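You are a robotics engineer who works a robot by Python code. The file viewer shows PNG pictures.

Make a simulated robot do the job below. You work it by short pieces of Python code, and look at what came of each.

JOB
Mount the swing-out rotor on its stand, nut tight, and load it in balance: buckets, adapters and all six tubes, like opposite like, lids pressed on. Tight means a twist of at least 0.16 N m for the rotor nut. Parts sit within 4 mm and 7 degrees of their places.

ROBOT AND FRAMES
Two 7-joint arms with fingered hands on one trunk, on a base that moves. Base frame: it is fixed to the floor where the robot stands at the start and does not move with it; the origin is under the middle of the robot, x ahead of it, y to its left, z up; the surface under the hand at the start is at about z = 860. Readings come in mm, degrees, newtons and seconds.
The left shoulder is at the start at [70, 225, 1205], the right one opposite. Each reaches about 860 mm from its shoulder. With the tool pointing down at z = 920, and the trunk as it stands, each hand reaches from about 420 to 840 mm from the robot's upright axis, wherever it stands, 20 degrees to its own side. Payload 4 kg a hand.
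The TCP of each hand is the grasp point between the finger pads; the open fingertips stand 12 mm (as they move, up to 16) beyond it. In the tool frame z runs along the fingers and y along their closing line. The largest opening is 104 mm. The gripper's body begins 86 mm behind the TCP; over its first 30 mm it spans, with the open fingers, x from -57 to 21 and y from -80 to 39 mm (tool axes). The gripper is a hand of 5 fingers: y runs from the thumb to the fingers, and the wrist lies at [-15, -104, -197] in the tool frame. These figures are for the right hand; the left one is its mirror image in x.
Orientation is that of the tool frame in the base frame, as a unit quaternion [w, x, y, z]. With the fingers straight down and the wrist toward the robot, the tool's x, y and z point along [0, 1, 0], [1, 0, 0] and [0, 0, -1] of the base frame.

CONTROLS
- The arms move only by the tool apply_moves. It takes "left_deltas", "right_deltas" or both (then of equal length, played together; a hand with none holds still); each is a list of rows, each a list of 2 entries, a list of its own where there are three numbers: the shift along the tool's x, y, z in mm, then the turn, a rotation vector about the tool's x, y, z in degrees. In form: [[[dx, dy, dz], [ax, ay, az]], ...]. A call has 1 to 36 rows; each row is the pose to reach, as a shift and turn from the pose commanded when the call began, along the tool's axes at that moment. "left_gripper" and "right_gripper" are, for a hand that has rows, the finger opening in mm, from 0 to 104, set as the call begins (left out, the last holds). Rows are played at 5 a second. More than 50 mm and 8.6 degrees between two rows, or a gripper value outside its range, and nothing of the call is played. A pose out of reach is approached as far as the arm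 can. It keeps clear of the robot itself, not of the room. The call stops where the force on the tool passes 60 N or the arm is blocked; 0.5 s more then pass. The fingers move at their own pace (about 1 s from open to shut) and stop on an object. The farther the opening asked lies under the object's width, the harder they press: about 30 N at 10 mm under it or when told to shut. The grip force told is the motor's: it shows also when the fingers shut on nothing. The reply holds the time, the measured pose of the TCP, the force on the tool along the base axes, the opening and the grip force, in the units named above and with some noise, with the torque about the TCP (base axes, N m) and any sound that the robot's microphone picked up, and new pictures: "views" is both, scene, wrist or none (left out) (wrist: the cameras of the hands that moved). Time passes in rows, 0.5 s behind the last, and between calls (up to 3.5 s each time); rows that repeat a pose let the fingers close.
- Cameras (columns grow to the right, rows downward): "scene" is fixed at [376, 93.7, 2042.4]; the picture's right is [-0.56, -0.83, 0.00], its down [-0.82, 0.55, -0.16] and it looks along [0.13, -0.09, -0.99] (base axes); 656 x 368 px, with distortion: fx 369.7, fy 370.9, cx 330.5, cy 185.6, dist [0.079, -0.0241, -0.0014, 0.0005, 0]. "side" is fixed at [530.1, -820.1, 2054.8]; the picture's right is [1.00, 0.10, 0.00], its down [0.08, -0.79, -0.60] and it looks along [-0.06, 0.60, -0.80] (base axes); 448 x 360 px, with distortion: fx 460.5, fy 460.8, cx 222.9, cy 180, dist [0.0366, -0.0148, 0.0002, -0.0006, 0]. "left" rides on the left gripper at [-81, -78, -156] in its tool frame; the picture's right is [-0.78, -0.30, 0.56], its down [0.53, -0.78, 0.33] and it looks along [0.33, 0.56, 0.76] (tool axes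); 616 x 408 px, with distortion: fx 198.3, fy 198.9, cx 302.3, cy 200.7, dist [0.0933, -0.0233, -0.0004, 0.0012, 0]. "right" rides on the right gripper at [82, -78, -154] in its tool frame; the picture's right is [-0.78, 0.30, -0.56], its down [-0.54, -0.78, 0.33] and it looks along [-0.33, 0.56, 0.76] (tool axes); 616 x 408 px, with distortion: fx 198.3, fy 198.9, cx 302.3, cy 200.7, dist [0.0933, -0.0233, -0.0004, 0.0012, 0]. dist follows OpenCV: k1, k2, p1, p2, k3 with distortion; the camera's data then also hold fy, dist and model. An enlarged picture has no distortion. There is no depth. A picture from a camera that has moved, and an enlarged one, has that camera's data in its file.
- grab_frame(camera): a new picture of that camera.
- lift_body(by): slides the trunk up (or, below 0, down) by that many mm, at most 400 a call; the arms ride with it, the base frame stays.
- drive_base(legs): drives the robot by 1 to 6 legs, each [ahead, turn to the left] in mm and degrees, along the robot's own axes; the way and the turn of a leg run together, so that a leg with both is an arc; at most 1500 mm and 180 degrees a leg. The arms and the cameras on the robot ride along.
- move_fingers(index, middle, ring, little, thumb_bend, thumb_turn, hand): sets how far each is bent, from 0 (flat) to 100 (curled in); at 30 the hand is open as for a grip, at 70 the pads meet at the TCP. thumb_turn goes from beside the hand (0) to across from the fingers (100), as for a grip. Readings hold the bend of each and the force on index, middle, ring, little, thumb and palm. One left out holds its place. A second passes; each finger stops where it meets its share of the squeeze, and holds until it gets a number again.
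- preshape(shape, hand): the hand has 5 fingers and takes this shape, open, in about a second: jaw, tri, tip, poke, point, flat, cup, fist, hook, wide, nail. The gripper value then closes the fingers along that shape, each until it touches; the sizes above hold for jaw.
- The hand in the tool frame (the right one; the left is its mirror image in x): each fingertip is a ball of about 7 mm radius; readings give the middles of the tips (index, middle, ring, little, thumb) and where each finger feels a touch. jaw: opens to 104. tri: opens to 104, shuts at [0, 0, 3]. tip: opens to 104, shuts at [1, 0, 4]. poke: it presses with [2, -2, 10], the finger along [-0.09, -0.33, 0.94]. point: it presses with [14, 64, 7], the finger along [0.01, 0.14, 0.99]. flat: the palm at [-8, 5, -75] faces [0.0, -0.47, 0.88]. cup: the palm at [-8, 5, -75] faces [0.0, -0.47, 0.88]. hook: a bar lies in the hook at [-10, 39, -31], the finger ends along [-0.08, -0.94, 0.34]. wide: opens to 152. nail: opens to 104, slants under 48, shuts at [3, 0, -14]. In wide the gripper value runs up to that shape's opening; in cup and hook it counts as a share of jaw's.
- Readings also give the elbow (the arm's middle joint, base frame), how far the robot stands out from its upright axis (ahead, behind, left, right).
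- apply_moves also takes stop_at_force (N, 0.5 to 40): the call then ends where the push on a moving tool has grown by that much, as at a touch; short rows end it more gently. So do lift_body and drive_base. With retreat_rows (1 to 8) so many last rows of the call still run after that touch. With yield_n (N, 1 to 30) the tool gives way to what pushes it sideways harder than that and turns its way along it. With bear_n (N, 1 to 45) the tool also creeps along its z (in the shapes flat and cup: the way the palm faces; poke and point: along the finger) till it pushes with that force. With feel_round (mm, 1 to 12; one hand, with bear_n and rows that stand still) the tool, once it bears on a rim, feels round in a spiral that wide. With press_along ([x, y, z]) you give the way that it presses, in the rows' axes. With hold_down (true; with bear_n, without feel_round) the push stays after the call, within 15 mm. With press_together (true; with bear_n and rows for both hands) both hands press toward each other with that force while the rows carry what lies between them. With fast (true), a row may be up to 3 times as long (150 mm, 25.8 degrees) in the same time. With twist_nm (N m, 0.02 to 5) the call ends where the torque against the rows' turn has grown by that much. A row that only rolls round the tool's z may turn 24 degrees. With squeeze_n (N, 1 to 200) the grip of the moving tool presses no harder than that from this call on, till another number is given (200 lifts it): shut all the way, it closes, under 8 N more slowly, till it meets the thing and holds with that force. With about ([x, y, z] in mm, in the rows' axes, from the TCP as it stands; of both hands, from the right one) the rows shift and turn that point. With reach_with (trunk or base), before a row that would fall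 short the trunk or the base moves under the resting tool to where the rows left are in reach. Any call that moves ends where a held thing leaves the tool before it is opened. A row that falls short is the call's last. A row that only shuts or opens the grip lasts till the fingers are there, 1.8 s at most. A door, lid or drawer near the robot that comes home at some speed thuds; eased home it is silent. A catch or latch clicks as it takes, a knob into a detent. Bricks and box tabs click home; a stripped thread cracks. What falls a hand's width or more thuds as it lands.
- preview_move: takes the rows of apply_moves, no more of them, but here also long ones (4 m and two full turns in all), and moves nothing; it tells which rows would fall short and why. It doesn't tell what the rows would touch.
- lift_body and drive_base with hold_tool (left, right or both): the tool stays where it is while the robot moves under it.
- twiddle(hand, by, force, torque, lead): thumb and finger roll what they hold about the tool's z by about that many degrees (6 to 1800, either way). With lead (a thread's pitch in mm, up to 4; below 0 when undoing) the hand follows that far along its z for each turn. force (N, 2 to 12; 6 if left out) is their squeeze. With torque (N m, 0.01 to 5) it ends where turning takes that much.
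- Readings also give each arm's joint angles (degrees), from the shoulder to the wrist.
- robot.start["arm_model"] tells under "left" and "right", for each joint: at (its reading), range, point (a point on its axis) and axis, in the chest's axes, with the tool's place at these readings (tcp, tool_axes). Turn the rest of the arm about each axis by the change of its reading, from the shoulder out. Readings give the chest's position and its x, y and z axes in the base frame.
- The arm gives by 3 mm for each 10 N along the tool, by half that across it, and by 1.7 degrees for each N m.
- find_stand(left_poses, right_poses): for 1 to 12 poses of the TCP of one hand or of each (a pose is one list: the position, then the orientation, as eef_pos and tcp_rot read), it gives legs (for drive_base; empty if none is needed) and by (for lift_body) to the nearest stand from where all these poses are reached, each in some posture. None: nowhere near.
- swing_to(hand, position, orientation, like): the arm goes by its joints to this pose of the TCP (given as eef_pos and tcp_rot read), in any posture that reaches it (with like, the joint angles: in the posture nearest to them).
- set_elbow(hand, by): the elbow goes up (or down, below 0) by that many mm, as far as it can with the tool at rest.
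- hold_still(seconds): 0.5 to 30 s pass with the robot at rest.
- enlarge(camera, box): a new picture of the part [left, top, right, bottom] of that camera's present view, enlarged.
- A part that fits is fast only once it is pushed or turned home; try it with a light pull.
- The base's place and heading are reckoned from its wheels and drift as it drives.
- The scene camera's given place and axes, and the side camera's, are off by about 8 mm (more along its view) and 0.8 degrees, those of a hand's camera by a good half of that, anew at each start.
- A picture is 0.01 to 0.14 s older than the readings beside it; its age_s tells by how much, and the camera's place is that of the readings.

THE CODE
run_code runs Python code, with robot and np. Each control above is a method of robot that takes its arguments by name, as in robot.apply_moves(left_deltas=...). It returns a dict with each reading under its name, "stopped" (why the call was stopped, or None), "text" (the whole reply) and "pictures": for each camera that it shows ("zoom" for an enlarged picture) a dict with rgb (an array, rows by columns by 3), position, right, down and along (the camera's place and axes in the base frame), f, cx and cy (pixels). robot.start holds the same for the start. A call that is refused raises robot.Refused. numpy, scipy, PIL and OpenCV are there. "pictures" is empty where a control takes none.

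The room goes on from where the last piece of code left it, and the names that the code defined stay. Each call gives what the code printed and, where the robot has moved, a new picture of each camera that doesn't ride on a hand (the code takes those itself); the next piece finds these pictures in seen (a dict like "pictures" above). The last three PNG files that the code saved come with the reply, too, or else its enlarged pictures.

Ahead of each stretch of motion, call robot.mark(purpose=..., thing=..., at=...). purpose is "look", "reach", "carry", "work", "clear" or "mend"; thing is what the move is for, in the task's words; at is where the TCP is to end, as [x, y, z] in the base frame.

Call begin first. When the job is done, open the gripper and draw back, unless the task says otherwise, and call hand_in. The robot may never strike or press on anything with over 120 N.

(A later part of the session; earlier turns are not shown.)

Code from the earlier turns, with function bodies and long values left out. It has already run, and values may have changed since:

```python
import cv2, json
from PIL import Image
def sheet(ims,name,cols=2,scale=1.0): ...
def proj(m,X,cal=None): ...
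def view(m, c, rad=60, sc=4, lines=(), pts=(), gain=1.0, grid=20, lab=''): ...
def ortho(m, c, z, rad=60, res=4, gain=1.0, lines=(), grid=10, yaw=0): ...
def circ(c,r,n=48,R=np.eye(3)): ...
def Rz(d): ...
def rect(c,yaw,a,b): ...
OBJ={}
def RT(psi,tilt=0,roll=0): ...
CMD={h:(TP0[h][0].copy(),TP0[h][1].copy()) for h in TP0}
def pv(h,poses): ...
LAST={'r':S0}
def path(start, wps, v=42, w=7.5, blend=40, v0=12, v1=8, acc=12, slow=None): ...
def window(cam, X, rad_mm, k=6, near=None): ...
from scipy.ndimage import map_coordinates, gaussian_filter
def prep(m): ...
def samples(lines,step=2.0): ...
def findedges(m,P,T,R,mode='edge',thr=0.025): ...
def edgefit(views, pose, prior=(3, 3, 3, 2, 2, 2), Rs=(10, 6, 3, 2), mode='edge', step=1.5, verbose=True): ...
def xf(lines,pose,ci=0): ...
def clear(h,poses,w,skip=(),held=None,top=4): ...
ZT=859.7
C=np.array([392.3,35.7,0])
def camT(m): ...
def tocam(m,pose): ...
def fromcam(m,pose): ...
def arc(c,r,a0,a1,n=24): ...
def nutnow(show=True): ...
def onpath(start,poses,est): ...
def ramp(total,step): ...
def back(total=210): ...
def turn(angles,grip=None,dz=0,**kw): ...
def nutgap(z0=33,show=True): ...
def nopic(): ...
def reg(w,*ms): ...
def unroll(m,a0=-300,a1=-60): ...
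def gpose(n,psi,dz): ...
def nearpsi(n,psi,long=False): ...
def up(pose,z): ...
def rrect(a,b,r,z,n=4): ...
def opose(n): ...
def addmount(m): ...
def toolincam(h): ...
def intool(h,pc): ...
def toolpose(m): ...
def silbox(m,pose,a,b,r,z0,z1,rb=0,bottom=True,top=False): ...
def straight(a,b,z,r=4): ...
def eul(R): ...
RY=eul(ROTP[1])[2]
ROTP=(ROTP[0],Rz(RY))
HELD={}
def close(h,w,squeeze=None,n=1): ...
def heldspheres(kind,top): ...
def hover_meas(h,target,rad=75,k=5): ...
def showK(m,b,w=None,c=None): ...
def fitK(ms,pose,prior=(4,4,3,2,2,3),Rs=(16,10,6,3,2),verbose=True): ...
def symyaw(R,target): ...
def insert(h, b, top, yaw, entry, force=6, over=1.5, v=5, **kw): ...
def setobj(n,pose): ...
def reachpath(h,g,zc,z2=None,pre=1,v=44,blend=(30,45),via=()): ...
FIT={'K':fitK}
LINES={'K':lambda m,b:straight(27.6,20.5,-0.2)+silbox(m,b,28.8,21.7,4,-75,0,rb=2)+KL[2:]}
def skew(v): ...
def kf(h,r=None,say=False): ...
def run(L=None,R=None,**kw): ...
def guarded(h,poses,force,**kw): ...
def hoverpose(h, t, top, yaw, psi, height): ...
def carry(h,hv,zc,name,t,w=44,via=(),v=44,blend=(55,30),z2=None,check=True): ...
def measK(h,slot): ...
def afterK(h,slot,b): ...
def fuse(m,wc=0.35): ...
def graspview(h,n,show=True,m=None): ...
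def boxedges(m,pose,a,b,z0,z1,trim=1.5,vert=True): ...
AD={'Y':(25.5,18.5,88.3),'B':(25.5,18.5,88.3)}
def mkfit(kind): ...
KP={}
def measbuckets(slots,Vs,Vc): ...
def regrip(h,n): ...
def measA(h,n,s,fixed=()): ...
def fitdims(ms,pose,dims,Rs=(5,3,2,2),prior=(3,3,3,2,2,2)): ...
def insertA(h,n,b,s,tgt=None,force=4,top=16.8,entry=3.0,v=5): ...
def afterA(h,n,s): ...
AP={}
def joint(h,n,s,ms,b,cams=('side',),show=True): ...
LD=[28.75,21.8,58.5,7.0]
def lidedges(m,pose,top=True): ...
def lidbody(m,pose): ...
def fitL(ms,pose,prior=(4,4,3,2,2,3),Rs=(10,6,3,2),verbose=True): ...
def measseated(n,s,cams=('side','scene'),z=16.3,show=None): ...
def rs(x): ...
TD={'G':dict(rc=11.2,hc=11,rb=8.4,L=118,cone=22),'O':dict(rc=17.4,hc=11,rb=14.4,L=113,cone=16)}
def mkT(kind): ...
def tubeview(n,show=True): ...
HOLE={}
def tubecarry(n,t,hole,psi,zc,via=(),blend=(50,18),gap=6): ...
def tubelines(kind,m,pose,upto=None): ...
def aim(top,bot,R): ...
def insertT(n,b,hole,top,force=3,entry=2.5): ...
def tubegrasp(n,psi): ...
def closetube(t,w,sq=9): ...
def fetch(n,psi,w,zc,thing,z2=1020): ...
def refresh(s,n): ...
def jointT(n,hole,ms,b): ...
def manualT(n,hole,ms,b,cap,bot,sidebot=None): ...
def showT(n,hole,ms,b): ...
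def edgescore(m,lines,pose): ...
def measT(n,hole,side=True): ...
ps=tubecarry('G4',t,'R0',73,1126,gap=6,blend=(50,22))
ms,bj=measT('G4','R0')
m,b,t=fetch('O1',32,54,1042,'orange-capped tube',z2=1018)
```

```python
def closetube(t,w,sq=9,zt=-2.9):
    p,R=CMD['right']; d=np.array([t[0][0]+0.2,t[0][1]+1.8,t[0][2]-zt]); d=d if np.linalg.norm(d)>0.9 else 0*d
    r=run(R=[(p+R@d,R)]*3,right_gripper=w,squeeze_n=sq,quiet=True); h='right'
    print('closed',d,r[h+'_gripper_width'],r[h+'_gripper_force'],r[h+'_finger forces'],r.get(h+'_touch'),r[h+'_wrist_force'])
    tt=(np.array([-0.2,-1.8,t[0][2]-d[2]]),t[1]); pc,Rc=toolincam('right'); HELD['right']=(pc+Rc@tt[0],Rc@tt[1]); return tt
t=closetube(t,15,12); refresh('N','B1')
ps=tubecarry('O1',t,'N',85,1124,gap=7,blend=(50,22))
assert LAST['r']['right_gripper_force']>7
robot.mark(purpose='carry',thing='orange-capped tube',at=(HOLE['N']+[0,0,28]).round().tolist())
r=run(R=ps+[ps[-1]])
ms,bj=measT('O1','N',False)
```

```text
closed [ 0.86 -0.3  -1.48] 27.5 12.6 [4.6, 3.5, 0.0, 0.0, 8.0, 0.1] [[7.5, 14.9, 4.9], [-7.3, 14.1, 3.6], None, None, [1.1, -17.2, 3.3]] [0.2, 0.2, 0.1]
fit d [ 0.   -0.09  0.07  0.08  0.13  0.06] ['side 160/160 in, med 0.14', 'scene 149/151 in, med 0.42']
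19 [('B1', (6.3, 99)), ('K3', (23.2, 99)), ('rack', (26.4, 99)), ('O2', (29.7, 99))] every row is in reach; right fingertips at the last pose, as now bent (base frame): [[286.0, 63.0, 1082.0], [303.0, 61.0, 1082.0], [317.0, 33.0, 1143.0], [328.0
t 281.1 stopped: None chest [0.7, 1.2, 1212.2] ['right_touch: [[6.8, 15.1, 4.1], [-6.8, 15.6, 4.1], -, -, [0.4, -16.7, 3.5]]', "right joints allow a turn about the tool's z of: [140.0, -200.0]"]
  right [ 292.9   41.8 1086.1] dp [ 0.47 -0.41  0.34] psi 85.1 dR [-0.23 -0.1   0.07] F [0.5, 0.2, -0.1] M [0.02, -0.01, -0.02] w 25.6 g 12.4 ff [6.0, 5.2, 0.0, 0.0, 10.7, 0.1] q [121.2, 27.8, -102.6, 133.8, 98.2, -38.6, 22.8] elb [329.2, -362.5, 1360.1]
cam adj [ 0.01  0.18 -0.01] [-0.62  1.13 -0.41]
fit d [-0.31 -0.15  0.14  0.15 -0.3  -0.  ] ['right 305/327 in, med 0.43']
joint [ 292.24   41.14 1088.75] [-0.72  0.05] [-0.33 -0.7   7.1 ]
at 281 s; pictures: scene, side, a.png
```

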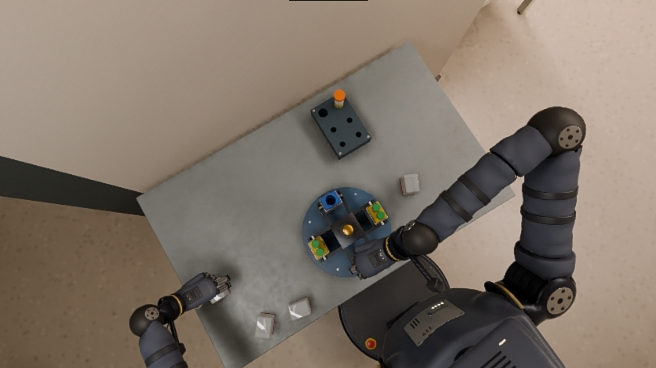

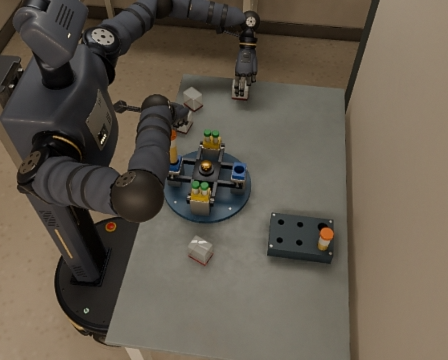

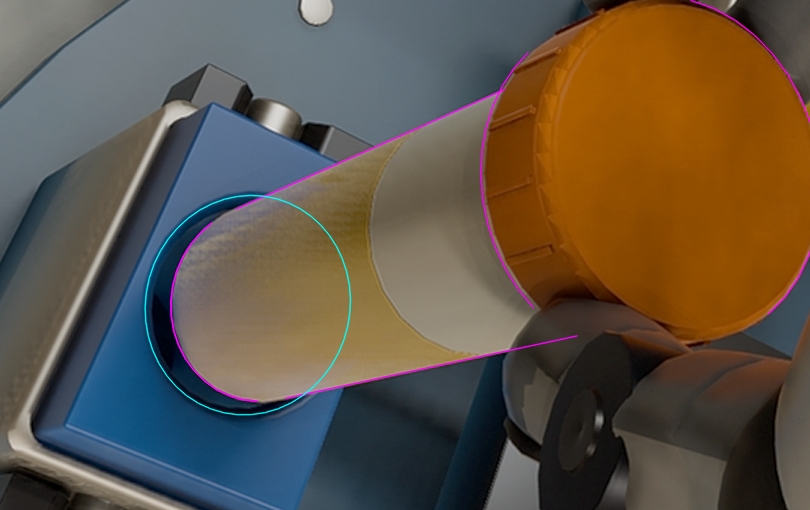

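```python
V=window('side',HOLE['N']+[0,0,55],62); ms=ms[:1]+[V]
b2=jointT('O1','N',ms,bj); showT('O1','N',ms,b2)
```

```text
fit d [-0.69 -0.51  0.69  0.2  -0.26 -0.  ] ['right 301/317 in, med 0.21', 'side 105/183 in, med 0.92']
joint [ 291.55   40.64 1089.44] [-0.52 -0.21] [-0.49 -0.81  7.78]
at 281 s; pictures: a.png
```

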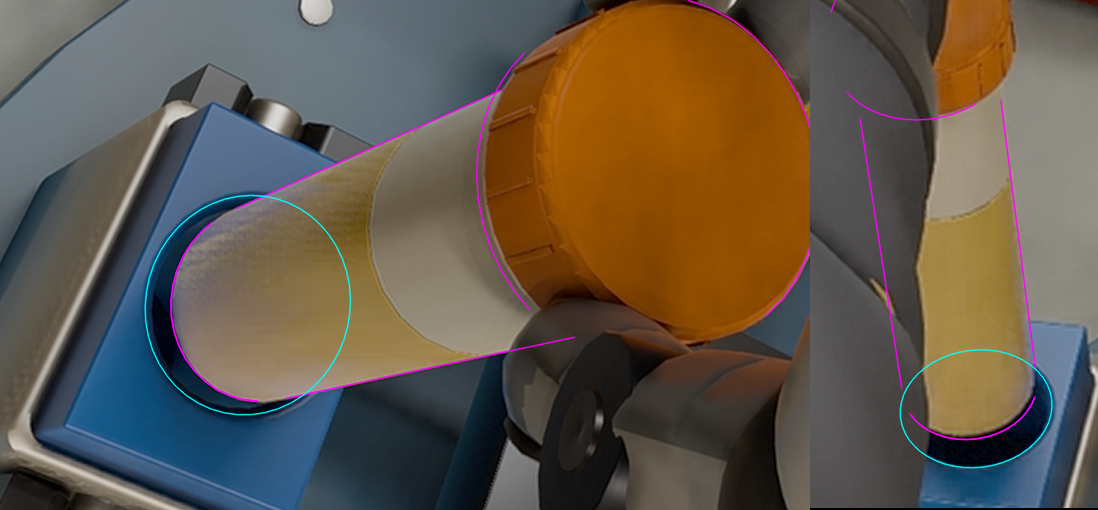

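```python
bb=aim((b2[0]+bj[0])/2,HOLE['N']+[-0.45,-0.65,7.5],b2[1]); HELD['right']=tocam(ms[0],bb)
r=insertT('O1',bb,'N',30.2,entry=3,force=3.5)
```

```text
rows 22 first shift [ 0.57 -0.46 -4.42]
t 286.4 stopped: stopped in row 22 (right hand): the force on the tool changed by as much as was asked; the commanded pose now lies on the row's line, as far along as the tool got chest [-0.2, 0.6, 1212.2] ['right_touch: [[7.2, 15.5, 3.9], [-6.6, 14.8, 4.0], -, -, [1.3, -17.3, 2.9]]', "right joints allow a turn about the tool's z of: [120.0, -10.0]", "stopped in row 22 (right hand): the force on the tool changed by as much as was asked; the commanded pose now lies on the row's line, as far along as the tool got"]
  right [294.   42.1 996.3] dp [0.94 0.42 1.93] psi 85.1 dR [-0.1  -0.08  0.07] F [-0.4, -0.2, 1.4] M [-0.06, -0.01, 0.04] w 24.3 g 12.3 ff [6.4, 5.5, 0.0, 0.0, 11.7, 0.0] q [110.0, 24.6, -112.8, 135.4, 70.0, -34.1, 36.9] elb [360.8, -344.5, 1313.8]
  resync [293.06  41.68 996.3 ] short by [ 0.    0.   -1.93]
top by grip [292.95  40.93 999.8 ] above adapter 32.435541246385014
at 286 s; pictures: scene, side, a.png
```

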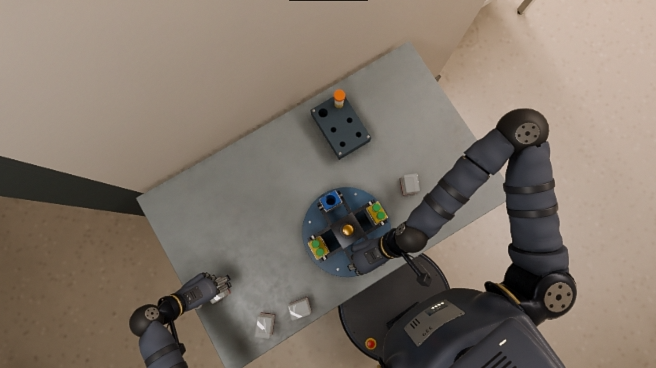

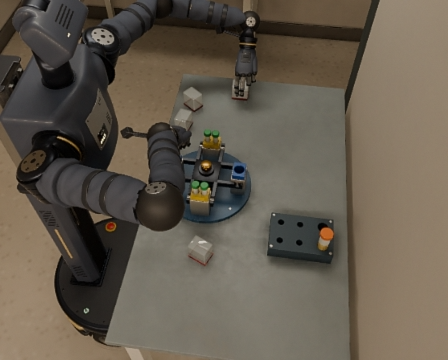

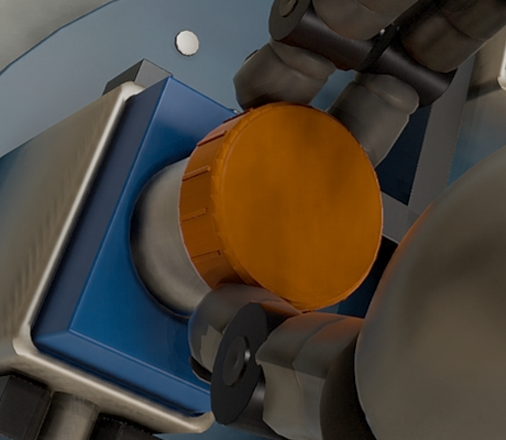

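```python
setobj('O1',(HOLE['N']+[0,0,32],np.eye(3)))
m,b,t=fetch('O2',36,54,1046,'orange-capped tube',z2=1025)
t=closetube(t,15,12); refresh('F','B2')
ps=tubecarry('O2',t,'F',50,1108,gap=7,blend=(48,15))
assert LAST['r']['right_gripper_force']>7
robot.mark(purpose='carry',thing='orange-capped tube',at=(HOLE['F']+[0,0,28]).round().tolist())
r=run(R=ps+[ps[-1]])
ms,bj=measT('O2','F',True)
```

```text
18 [('G4', (28.1, 12)), ('wall', (29.4, 8)), ('G3', (30.0, 12)), ('O1', (37.4, 2))] every row is in reach; right fingertips at the last pose, as
t 293.7 stopped: None chest [0.1, -0.3, 1219.7] ["right joints allow a turn about the tool's z of: [100.0, -20.0]"]
  right [ 746.7 -167.5  973.3] dp [1.23 0.36 0.84] psi 36.1 dR [-0.31  0.16  0.1 ] F [0.1, 0.5, 2.1] M [-0.04, 0.04, 0.0] w 53.9 g 0.1 ff [0.0, 0.0, 0.0, 0.1, 0.0, 0.1] q [91.6, 23.8, -106.0, 47.7, 112.8, -44.1, -19.1] elb [380.2, -341.4, 1222.4]
fit d [ 0.88  0.29  0.06  0.27  0.02 -0.  ] ['right 102/104 in, med 0.06']
O2 fit [ 744.9  -168.63  975.32] [0.27 0.02 0.  ] top centre in tool [-0.54 -1.06 -1.96]
closed [-0.34  0.74  0.94] 26.2 12.0 [3.8, 3.1, 0.0, 0.0, 7.1, 0.1] [[5.4, 14.2, 4.2], [-6.0, 14.8, 4.4], None, None, [0.9, -17.9, 3.9]] [-0.8, -0.6, 0.5]
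fit d [-0.14 -0.58  0.12 -0.13 -0.11 -0.31] ['side 141/147 in, med 0.26', 'scene 143/154 in, med 0.55']
14 [('B2', (6.3, 99)), ('K1', (22.9, 99)), ('wall', (28.4, 8)), ('rack', (30.7, 99))] every row is in reach; right fingertips at the last pose, as now bent (base frame): [[499.0, 51.0, 1079.0], [512.0, 40.0, 1079.0], [508.0, 10.0, 1141.0], [516.0
t 297.9 stopped: None chest [-0.2, -0.6, 1219.7] ['right_touch: [[7.4, 15.3, 4.5], [-7.0, 15.0, 3.8], -, -, [-0.3, -17.2, 3.1]]', "right joints allow a turn about the tool's z of: [160.0, -180.0]"]
  right [ 493.1   31.8 1083.5] dp [-0.06  0.7  -1.31] psi 49.7 dR [-0.04 -0.11 -0.35] F [0.8, -0.7, -1.2] M [0.04, -0.01, 0.01] w 25.8 g 12.0 ff [5.8, 5.7, 0.0, 0.1, 11.7, 0.1] q [119.1, 23.9, -113.2, 108.3, 89.3, -41.1, 39.2] elb [341.3, -341.8, 1364.2]
cam adj [-0.1  -0.13 -0.28] [-0.29 -0.14  1.3 ]
fit d [-0.15  0.28  0.7  -0.23  0.04  0.  ] ['right 261/296 in, med 0.24', 'side 164/250 in, med 0.77']
joint [ 494.75   32.54 1086.92] [-0.76  2.66] [-2.72  1.44  6.34]
at 298 s; pictures: scene, side, a.png
```

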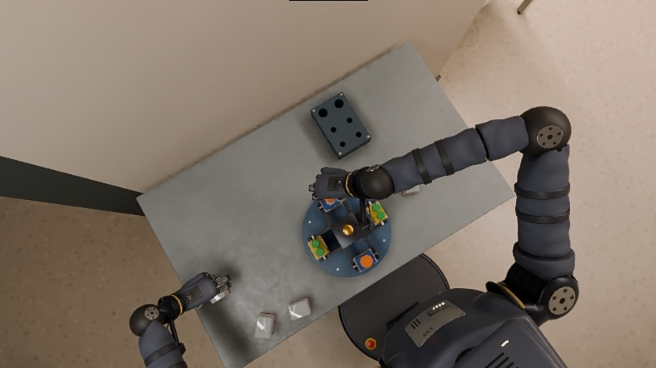

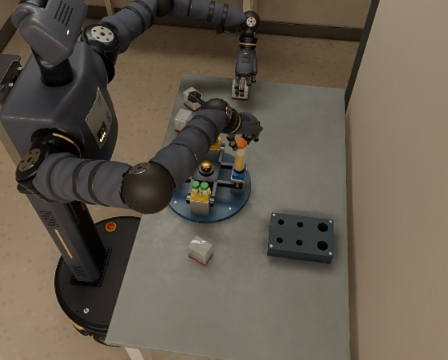

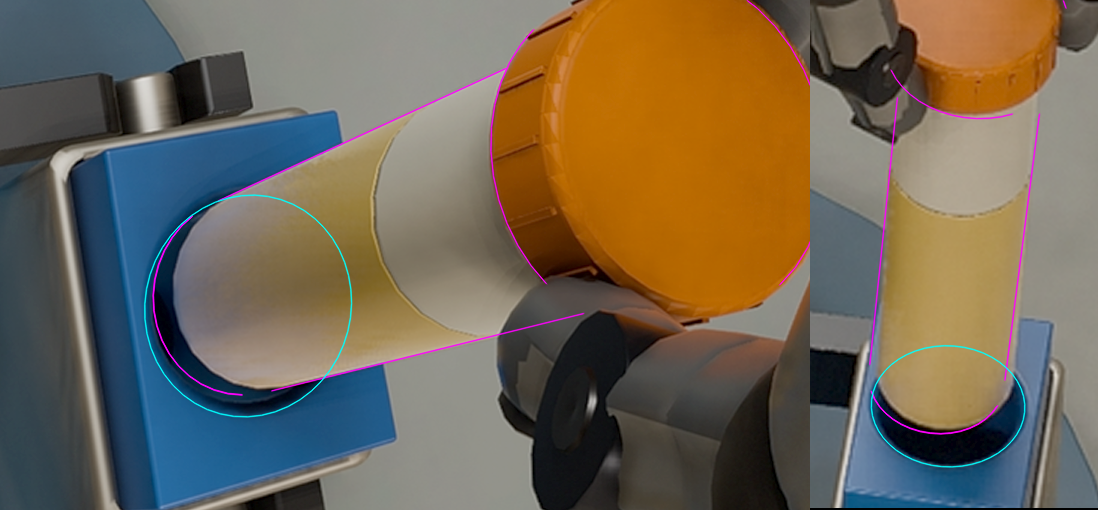

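```python
m=ms[0]; o1=np.round(proj(m,HOLE['F']+[0,0,55]))-[270,170]; cap=(proj(m,bj[0])-o1)*1.5
b0=manualT('O2','F',ms,bj,cap,(266,291),(946,376))
TD['O']['L']=113.6
b2=jointT('O2','F',ms,b0); showT('O2','F',ms,b2)
```

```text
[ 494.75   32.54 1086.92] [491.51  30.61 974.96] 112.02277787383042
fit d [-0.59  0.    0.87  0.27 -0.04 -0.  ] ['right 261/286 in, med 0.53', 'side 245/313 in, med 0.52']
joint [ 494.15   32.54 1087.79] [-0.72  1.62] [-1.21  1.53  7.83]
at 298 s; pictures: a.png
```

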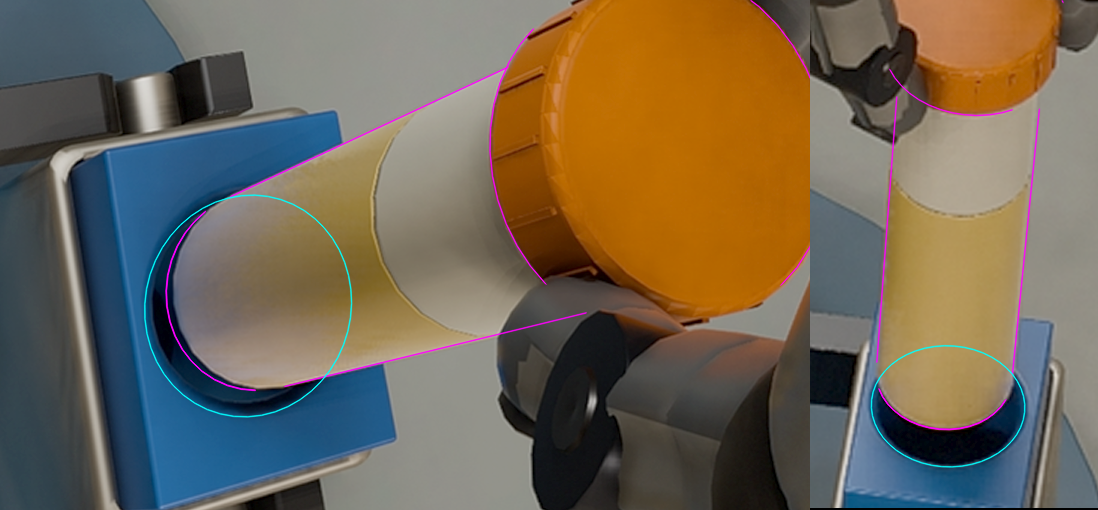

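```python
HOLE['F']=HOLE['F']+[0.05,0.4,0]
bb=aim(b2[0],np.array([491.25,30.85,974.3]),b2[1]); HELD['right']=tocam(m,bb)
r=insertT('O2',bb,'F',30.2,entry=3,force=3.5)
```

```text
rows 22 first shift [-1.86 -2.49 -4.82]
t 302.5 stopped: None chest [-1.1, 0.6, 1220.4] ['right_touch: [[7.6, 14.6, 3.7], [-5.8, 14.9, 4.0], -, -, [0.3, -18.4, 3.0]]', "right joints allow a turn about the tool's z of: [150.0, -10.0]"]
  right [492.3  28.9 993.8] dp [0.99 0.17 0.81] psi 50.1 dR [ 0.2  -0.    0.14] F [0.1, -0.3, 3.4] M [-0.01, 0.03, -0.02] w 24.5 g 11.7 ff [7.5, 7.3, 0.0, 0.0, 12.5, 0.0] q [109.8, 23.3, -118.9, 110.7, 67.1, -35.0, 52.9] elb [366.4, -338.5, 1321.1]
top by grip [491.54  28.88 997.23] above adapter 30.81765918088388
at 303 s; pictures: scene, side, a.png
```

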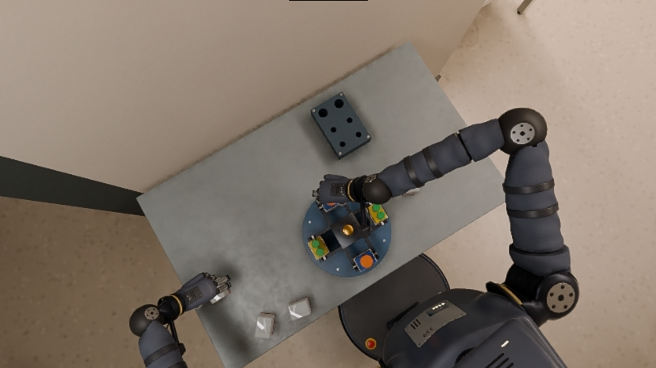

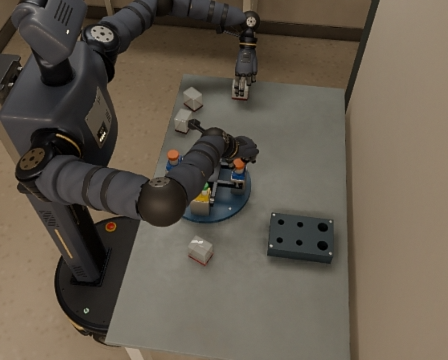

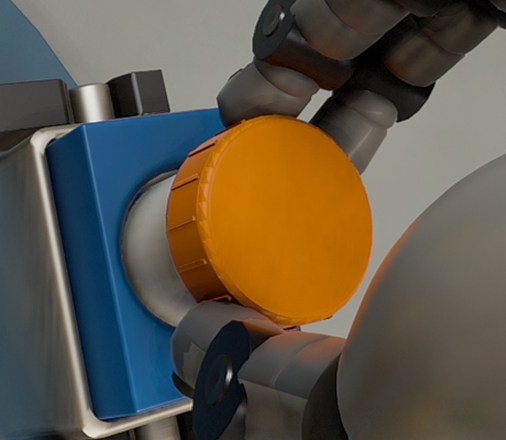

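```python
setobj('O2',(HOLE['F']+[0,0,31.5],np.eye(3)))
p0=opose('L1'); ms_=[window('side',p0[0]-[0,0,29],55)]
b_=fitL(ms_,p0,prior=(2,2,.3,.05,.05,1.5),Rs=(5,3,2)); print(b_[0],eul(b_[1]),p0[0])
gR=gpose('L1',nearpsi('L1',64),12); gR=(gR[0]+gR[1][:,1]*1.6,gR[1])
pR=[CMD['right']]+path(CMD['right'],[up(CMD['right'],1042),([470,-130,1040],RT(58)),up(gR,1000),gR],v=44,w=8,v0=9,v1=4,acc=11,blend=[22,50,40])
cl=clear('right',pR[3:],64,skip=['L1']); pr=pv('right',pR); print(len(pR),cl,pr[:60]); assert cl[0][1][0]>8 and pr.startswith('every')
robot.mark(purpose='reach',thing='lid',at=gR[0].round().tolist())
r=run(R=pR,right_gripper=64)
Vs=window('side',C+[0,0,965],160); Vc=window('scene',C+[0,0,975],140)
for n,hole in dict(G1='L1',G2='L0',G3='R1',G4='R0',O1='N',O2='F').items():
    p0=(HOLE[hole]+[0,0,36.7 if n[0]=='G' else 31.5],np.eye(3)); d=TD[n[0]]
    b_=edgefit([(Vs,tubelines(n[0],Vs,p0,14)[:2]),(Vc,[circ([0,0,-0.8],d['rc']-.1,32)])],p0,prior=(2,2,2,.01,.01,.01),Rs=(5,3,2),step=.8,verbose=False); print(n,hole,b_[0]-HOLE[hole]); setobj(n,b_)
kf('left'); mL,bL,tL=graspview('left','L4',False)
sheet([view(mL,bL[0]-[0,0,30],(290,260),1.5,gain=1.3,grid=0),view(mL,bL[0]-[0,0,30],(290,260),1.5,gain=1.3,lines=xf(LINES['L'](mL,bL),bL),grid=0)],'a.png')
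sheet([view(Vs,C+[0,0,965],(280,270),1.6,gain=1.4,grid=0)],'b.png',cols=1)
```

```text
fit d [-0.26  0.67  0.05 -0.01  0.    0.33] ['side 188/188 in, med 0.10', 'side 93/157 in, med 0.83']
[ 403.72 -210.17  918.45] [ -0.01   0.   -25.93] [ 403.98 -210.84  918.4 ]
14 [('O2', (32.5, 2)), ('table', (34.7, 2)), ('G4', (50.4, 12)), ('B2', (64.0, 2))] every row is in reach; right fingertips at the last pose, as
t 306.8 stopped: None chest [0.5, -0.4, 1217.0] ["right joints allow a turn about the tool's z of: [0.0, -190.0]"]
  right [ 406.3 -209.5  904.5] dp [ 1.61 -0.1  -1.9 ] psi 63.7 dR [ 0.22 -0.05 -0.09] F [-0.3, -0.9, -0.1] M [0.02, -0.01, 0.02] w 64.1 g 0.0 ff [0.0, 0.1, 0.1, 0.0, 0.0, 0.1] q [98.3, 71.2, -123.3, 124.2, 88.0, -31.2, -16.2] elb [190.8, -529.7, 1224.7]
G1 L1 [ 0.33 -0.   37.63]
G2 L0 [ 0.16 -0.3  37.75]
G3 R1 [ 0.11  0.51 37.73]
G4 R0 [ 0.09 -0.35 37.93]
O1 N [ 0.03  1.52 32.61]
O2 F [-0.76 -1.34 33.3 ]
fit d [-0.   -2.04  0.03  0.07  0.06  0.01] ['left 169/175 in, med 0.36', 'left 50/61 in, med 0.61']
L4 fit [462.83 458.21 918.37] [ 0.07  0.06 -1.04] top centre in tool [ -0.57   1.24 -11.79] axes [ 1. -0.  0.]
at 307 s; pictures: scene, side, a.png, b.png
```

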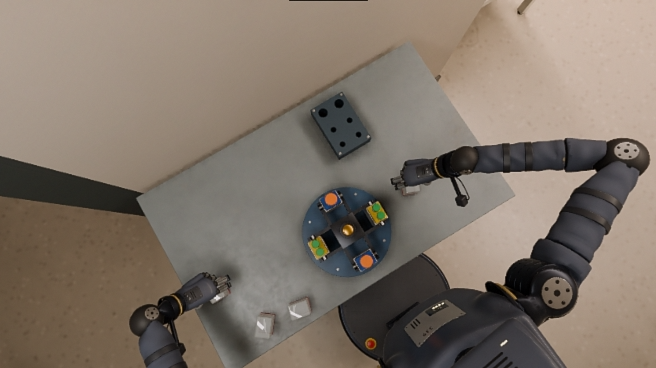

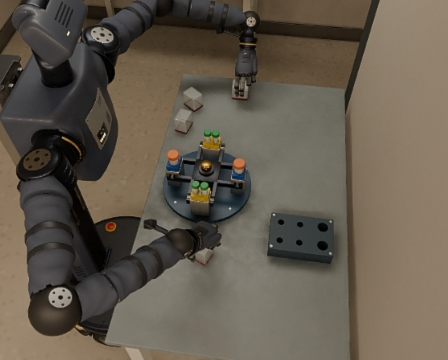

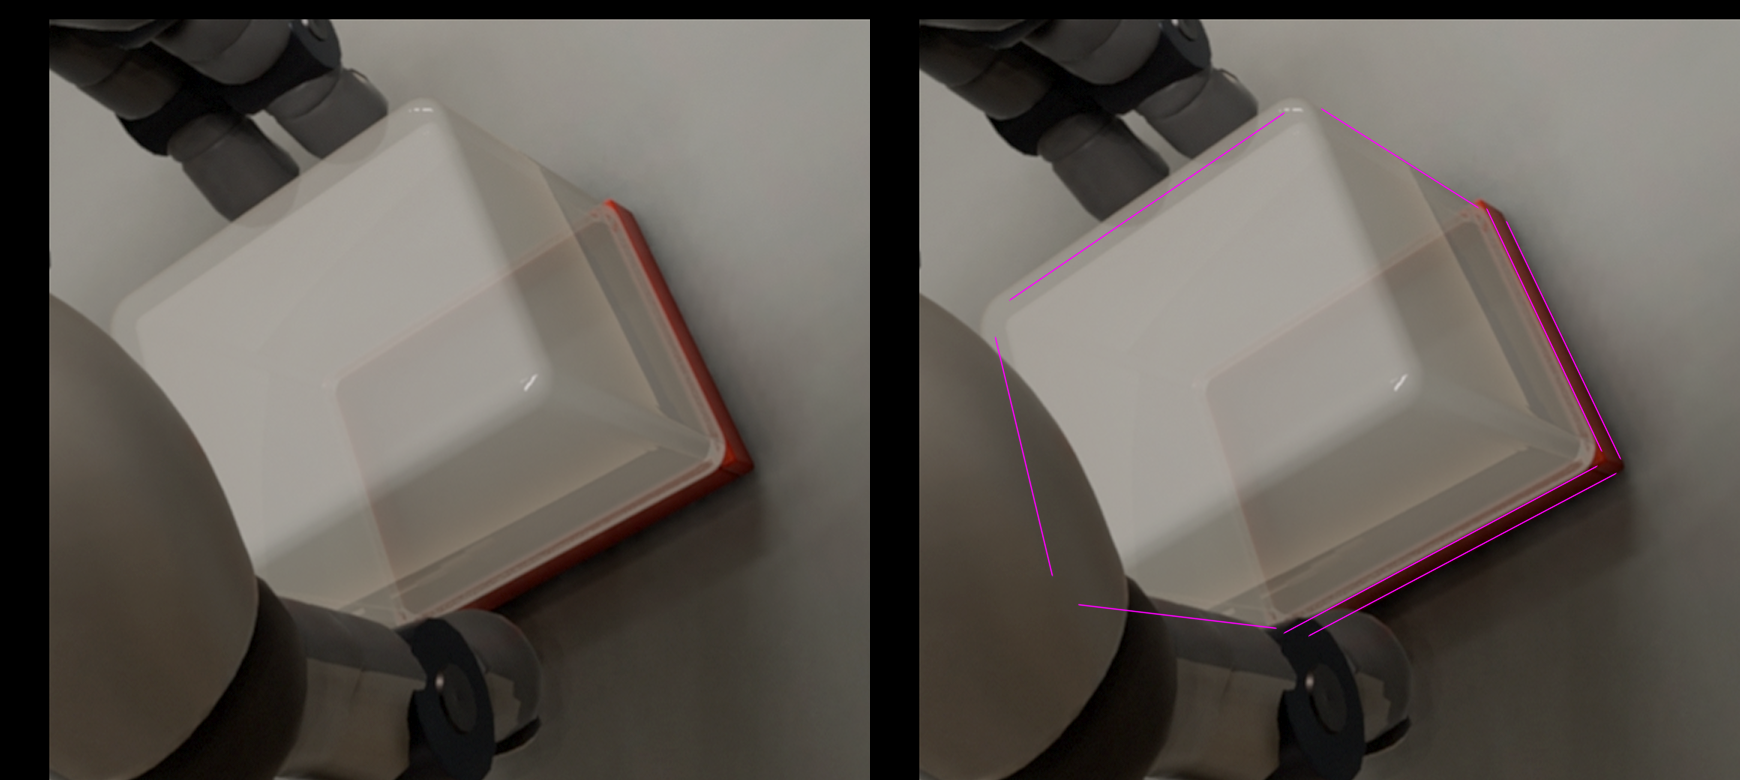

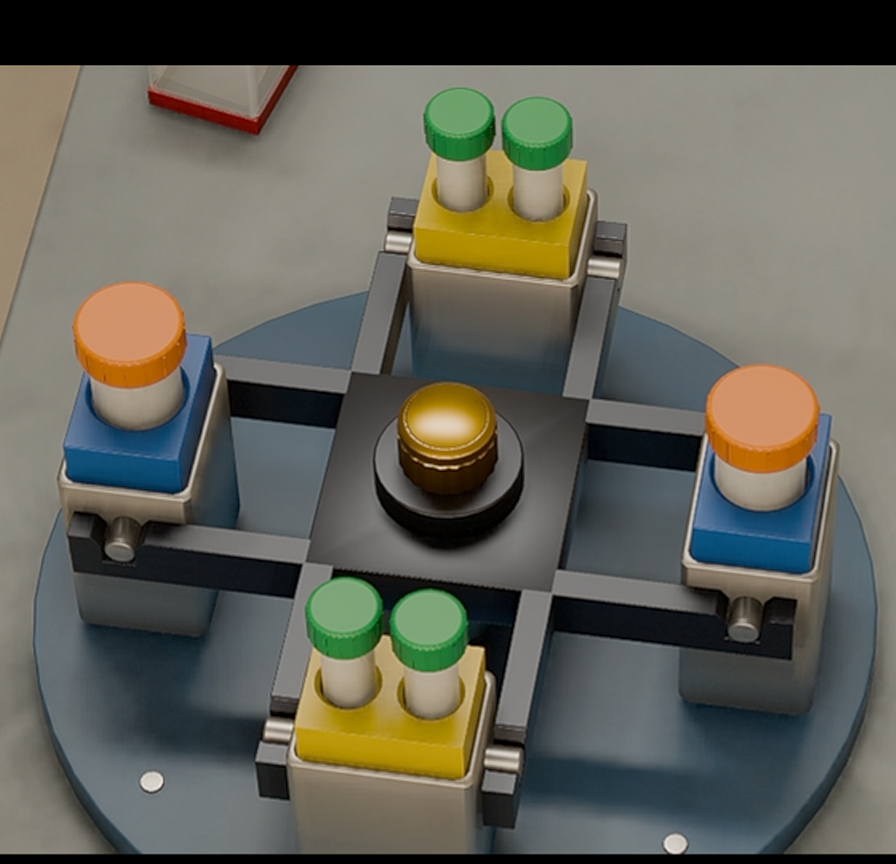

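```python
for s,n in dict(L='Y2',R='Y1',N='B1',F='B2').items():
    a,b_,H=AD[n[0]]; AP[s]=edgefit([(V,straight(a,b_,0,r=1.5)) for V in(Vs,Vc)],AP[s],prior=(1,1,.3,.4,.4,1),Rs=(2,2),step=1,verbose=False); setobj(n,AP[s])
    KP[s]=edgefit([(V,straight(27.6,20.5,-0.2),'ridge') for V in(Vs,Vc)],KP[s],prior=(1,1,.1,.3,.3,.7),Rs=(2,2),step=1,verbose=False)
    print(s,'adapter',AP[s][0],eul(AP[s][1]),'bucket',KP[s][0],eul(KP[s][1]))
W4=[mL]+[window(c,opose('L4')[0]-[0,0,29],55) for c in('side',)]
base=(np.array([OBJ['L4']['x'],OBJ['L4']['y'],ZT]),Rz(OBJ['L4']['yaw']))
for H in(58.5,59.5,60,60.5,61,62):
    LD[2]=H; print(H,end=' '); b_=fitL(W4,(base[0]+[0,0,H],base[1]),prior=(3,3,.3,.1,.1,1),Rs=(8,4,2,2))
sheet([ortho(Vc,AP[s][0],AP[s][0][2],36,5,gain=1.4,lines=[rect(AP[s][0],eul(AP[s][1])[2],51.4,37.3)],grid=0) for s in 'LRNF'],'a.png',cols=4)
```

```text
L adapter [397.28 135.32 966.86] [ 0.26  0.02 -3.18] bucket [397.45 135.02 950.56] [ 0.37  0.23 -2.83]
R adapter [387.26 -65.14 967.31] [ 0.07 -0.12 -2.81] bucket [387.04 -65.17 950.94] [-0.25 -0.08 -2.77]
N adapter [292.44  40.71 967.23] [ 0.56  0.21 87.26] bucket [292.57  40.66 950.65] [ 0.02 -0.14 87.46]
F adapter [492.01  29.51 966.19] [ 0.28 -0.29 86.79] bucket [492.17  29.62 950.67] [ 0.06  0.02 87.22]
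58.5 fit d [-0.03  0.15 -0.03 -0.04 -0.03  0.13] ['left 133/160 in, med 0.45', 'side 186/188 in, med 0.20', 'left 60/67 in, med 0.16', 'side 120/127 in, med 0.48']
59.5 fit d [-0.05  0.14  0.04 -0.02 -0.04  0.12] ['left 137/154 in, med 0.41', 'side 187/188 in, med 0.23', 'left 18/24 in, med 0.73', 'side 132/138 in, med 0.46']
60 fit d [-0.05  0.15  0.03 -0.03 -0.04  0.1 ] ['left 136/157 in, med 0.42', 'side 187/188 in, med 0.23', 'left 17/23 in, med 0.76', 'side 138/141 in, med 0.43']
60.5 fit d [-0.06  0.05  0.04 -0.02 -0.05 -0.  ] ['left 144/160 in, med 0.54', 'side 186/188 in, med 0.20', 'left 10/19 in, med 0.90', 'side 140/144 in, med 0.37']
61 fit d [-0.06  0.03  0.03 -0.02 -0.05 -0.04] ['left 141/161 in, med 0.54', 'side 186/188 in, med 0.19', 'left 11/17 in, med 0.78', 'side 141/145 in, med 0.40']
62 fit d [-0.14 -1.53  0.46 -0.11 -0.01  0.06] ['left 124/150 in, med 0.36', 'side 99/186 in, med 0.96', 'left 65/105 in, med 0.76', 'side 142/147 in, med 0.18']
at 307 s; pictures: a.png
```

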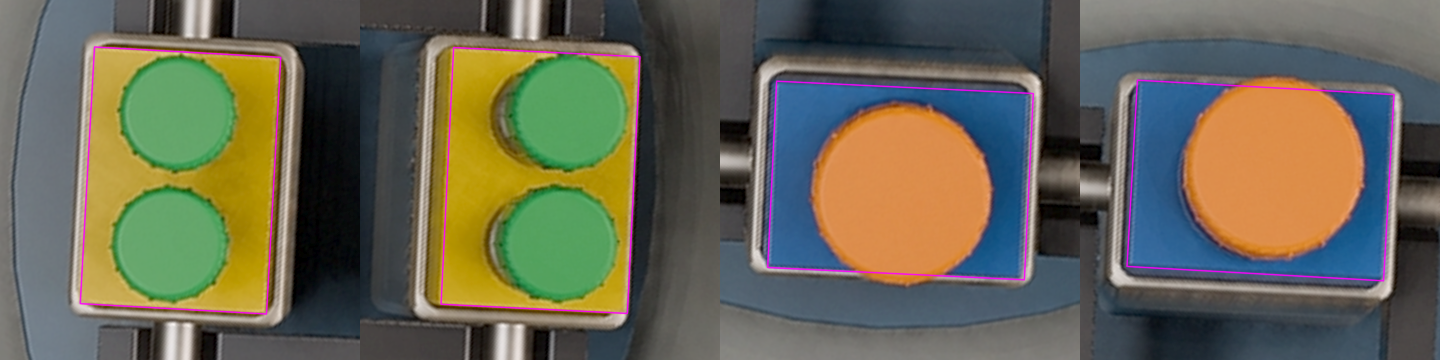

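```python
LD[2]=61.3
for n in('L1','L2','L3','L4'): OBJ[n]['zt']=ZT+LD[2]
_fe=findedges
def findedges(m,P,T,R,mode='edge',thr=0.025):
    if mode!='red': return _fe(m,P,T,R,mode,thr)
    prep(m)
    if not hasattr(m,'red'):
        f=m.rgb.astype(np.float32); m.red=gaussian_filter(np.clip((f[...,0]-f[...,1])/(f[...,0]+f[...,1]+10)-0.15,0,0.3),0.7)
    p=proj(m,P); t=proj(m,P+0.3*T)-p; t/=np.linalg.norm(t,axis=1)[:,None]; nrm=np.stack([-t[:,1],t[:,0]],1); s=np.arange(-R-3,R+3.01,0.5); prof=0
    for o in(-1.5,0,1.5):
        Q=p[:,None]+nrm[:,None]*s[None,:,None]+o*t[:,None]; prof=prof+map_coordinates(m.red,[Q[...,1],Q[...,0]],order=1,mode='nearest')/3
    g=np.clip(np.gradient(prof,0.5,axis=1),0,None); g[:,:6]=0; g[:,-6:]=0
    i=np.clip(g.argmax(1),2,len(s)-3); a=np.arange(len(p)); W_=np.stack([g[a,i+d] for d in range(-2,3)],1); off=s[i]+0.5*(W_@np.arange(-2,3))/np.maximum(W_.sum(1),1e-9)
    return p+nrm*off[:,None],nrm,(g[a,i]>0.02)&(i>6)&(i<len(s)-7)
def sealedges(m,pose):
    a,b,H,hs=LD; out=[]
    for e in lidedges(m,pose):
        w=e@pose[1].T+pose[0]; p=proj(m,w); mid=w.mean(0); ins=proj(m,mid+pose[1][:,2]*(1 if e[0,2]<-H+1 else -1))-proj(m,mid); t=p[1]-p[0]
        out.append(e if np.dot([-t[1],t[0]],ins)>0 else e[::-1])
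    return out
def fitL(ms,pose,prior=(4,4,3,2,2,3),Rs=(16,10,5,3),verbose=True,body=True):
    vs=[(m,sealedges(m,pose),'red') for m in ms]
    p=edgefit(vs,pose,prior=prior,Rs=Rs,step=1.0,verbose=verbose and not body)
    if body:
        vs+=[(m,lidbody(m,p)) for m in ms if m.cam in('side','scene')]
        if len(vs)>len(ms): return edgefit(vs,p,prior=prior,Rs=(3,2),step=1.0,verbose=verbose)
        if verbose: print('seal fit d',p[0]-pose[0])
    return p
FIT['L']=fitL
mL,bL,tL=graspview('left','L4',False,mL); mR,bR,tR=graspview('right','L1',False)
sheet([view(m_,b_[0]-[0,0,35],(250,230),1.4,gain=1.3,lines=xf(LINES['L'](m_,b_),b_),grid=0) for m_,b_ in((mL,bL),(mR,bR))],'a.png')
```

```text
seal fit d [ 0.14 -1.96  0.03]
L4 fit [462.98 458.29 921.03] [ 0.08  0.06 -0.76] top centre in tool [ -0.43   1.15 -14.45] axes [ 1.   -0.01  0.  ]
seal fit d [-0.59  0.21  0.02]
L1 fit [ 403.39 -210.63  921.02] [ -0.04   0.1  -25.73] top centre in tool [  0.87  -1.6  -15.76] axes [-1.    0.01  0.  ]
at 307 s; pictures: a.png
```

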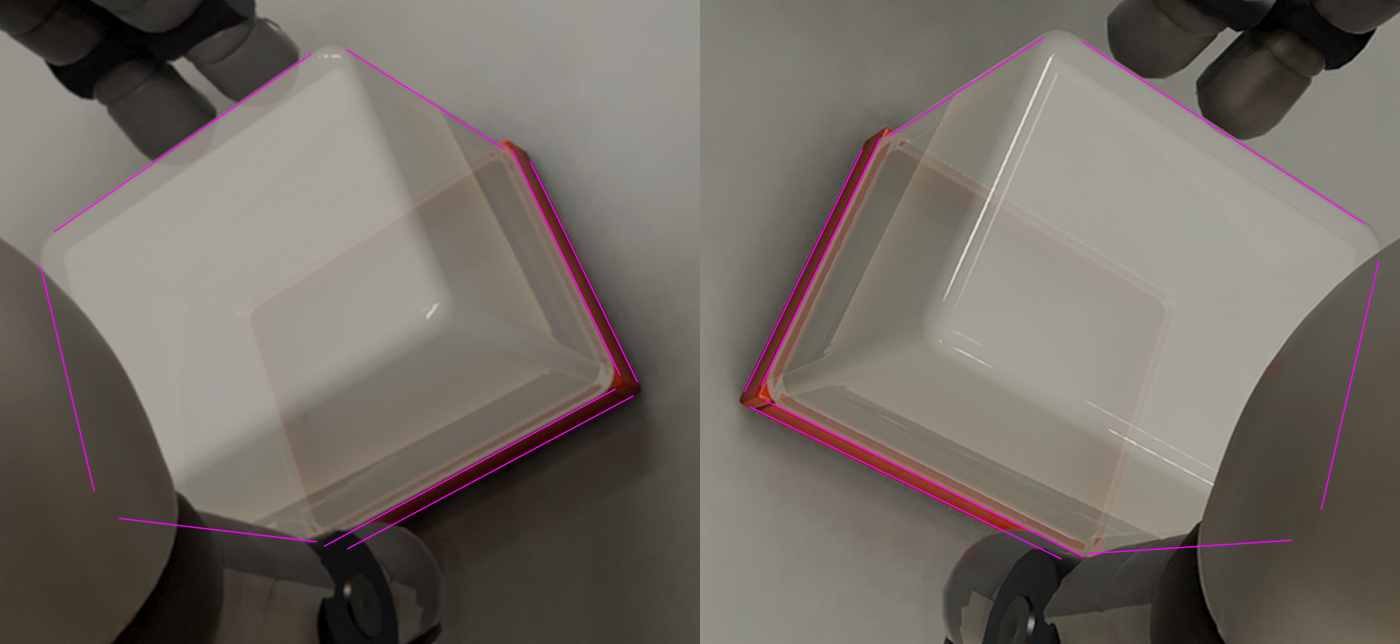

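```python
r=run(L=[CMD['left']],R=[CMD['right']],left_gripper=20,right_gripper=20,squeeze_n=22,quiet=True)
for h in CMD: print(h,r[h+'_gripper_width'],r[h+'_gripper_force'],r[h+'_finger forces'],r.get(h+'_touch'))
def regripL(h,n):
    m=window(h,opose(n)[0]-[0,0,35],55,k=5); fuse(m)
    b=fitL([m],fromcam(m,HELD[h]),prior=(3,3,.1,.1,.1,3)); HELD[h]=tocam(m,b); t=intool(h,HELD[h]); print('held',n,t[0],eul(b[1])); return t
def heldspheres(kind,top,_f=heldspheres):
    if kind!='L': return _f(kind,top)
    return np.array([[x,y,top+z,6,99] for x in np.linspace(-23,23,4) for y in(-23,0,23) for z in np.linspace(6,55,5)])
tL=regripL('left','L4')
def lidtarget(s): return np.r_[(AP[s][0][:2]+KP[s][0][:2])/2,KP[s][0][2]],Rz((eul(AP[s][1])[2]+eul(KP[s][1])[2])/2)
tg=lidtarget('L'); hv=hoverpose('left',tL,tg[0],eul(tg[1])[2],RY-90,61.3+60.5)
ps=carry('left',hv,1074,'L4',tL,blend=(70,14))
robot.mark(purpose='carry',thing='lid',at=(tg[0]+[0,0,47]).round().tolist())
r=run(L=ps+[ps[-1]])
def measL(h,s,cams=('side',),zc=75):
    tg=lidtarget(s); H=LD[2]
    m=window(h,tg[0]+[0,0,zc],62,k=6); addmount(m); w=window(h,ROTP[0]+[0,0,19],105,k=3.5); adj=reg(w,m); print('cam adj',np.degrees(adj[:3]),adj[3:])
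    g0=fromcam(m,HELD[h]); b=fitL([m],g0,prior=(3,3,.1,.2,.2,3)); print('hand',b[0],eul(b[1]),'bottom off',b[0]+b[1]@[0,0,-H]-tg[0],'target yaw',eul(tg[1])[2])
    ms=[m]+[window(c,tg[0]+[0,0,zc],62) for c in cams]
    if cams:
        b=fitL(ms,b,prior=(2,2,1,1,1,2),Rs=(5,3,2)); print('joint',b[0],eul(b[1]),'bottom off',b[0]+b[1]@[0,0,-H]-tg[0])
    a_,b_,_=AD['Y']; ln=lambda V:xf(LINES['L'](V,b),b)+xf(straight(a_,b_,0,r=1.5),AP[s],1)
    ims=[view(m,tg[0]+[0,0,zc-5],(280,230),1.4,gain=1.4,lines=ln(m),grid=0)]+[view(V,tg[0]+[0,0,zc-12],(90,115),2.8,gain=1.4,lines=ln(V),grid=0) for V in ms[1:]]
    Image.fromarray(np.hstack([cv2.copyMakeBorder(i,0,max(j.shape[0] for j in ims)-i.shape[0],0,0,0) for i in ims])).save('a.png')
    HELD[h]=tocam(m,b); return ms,b
ms,b=measL('left','L')
```

```text
left 35.6 21.6 [10.4, 11.2, 0.0, 0.0, 21.5, 0.0] [[-8.1, 21.0, 4.2], [8.5, 21.5, 3.5], None, None, [-0.2, -23.7, 3.2]]
right 36.3 22.1 [10.2, 10.6, 0.0, 0.1, 20.8, 0.0] [[9.0, 21.1, 4.1], [-9.7, 21.9, 3.1], None, None, [-0.4, -22.3, 2.5]]
seal fit d [0.58 1.27 0.  ]
held L4 [  0.12  -0.14 -14.45] [0.1  0.06 1.06]
15 [('G2', (6.8, 99)), ('G1', (6.9, 99)), ('Y2', (44.5, 99)), ('K2', (61.6, 99))] every row is in reach; left fingertips at the last pose, as now bent (base frame): [[387.0, 109.0, 1053.0], [404.0, 109.0, 1053.0], [423.0, 139.0, 1117.0], [434
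t 311.5 stopped: None chest [-0.2, -0.2, 1221.1] ['left_touch: [[-7.5, 21.3, 4.0], [9.0, 21.7, 3.6], -, -, [0.0, -23.1, 3.0]]', 'right_touch: [[9.1, 21.4, 3.2], [-7.6, 21.4, 4.2], -, -, [1.1, -22.8, 3.1]]', "left joints allow a turn about the tool's z of: [160.0, -210.0]"]
  left [ 396.8  135.5 1057.3] dp [-0.43  0.45 -0.61] psi -95.5 dR [ 0.45 -0.25 -0.3 ] F [-0.5, 0.6, -1.1] M [-0.04, -0.01, -0.02] w 34.0 g 21.6 ff [9.9, 11.9, 0.1, 0.0, 21.7, 0.0] q [84.2, 58.3, -76.6, 120.4, 112.3, -68.4, -36.0] elb [261.0, 493.0, 1208.0]
cam adj [ 0.02  0.16 -0.34] [-2.59 -0.72 -0.87]
seal fit d [-0.14  0.51  0.  ]
hand [ 396.19  134.59 1070.47] [ 0.52 -0.17 -4.19] bottom off [-0.99 -0.03 58.61] target yaw -3.005704706389812
fit d [ 0.53  0.11  0.03 -0.09  0.62 -0.06] ['left 113/138 in, med 0.45', 'side 122/134 in, med 0.53', 'side 108/135 in, med 0.45']
joint [ 396.3   134.94 1073.06] [ 1.06  0.68 -4.42] bottom off [-1.79  0.91 61.22]
at 312 s; pictures: scene, side, a.png
```

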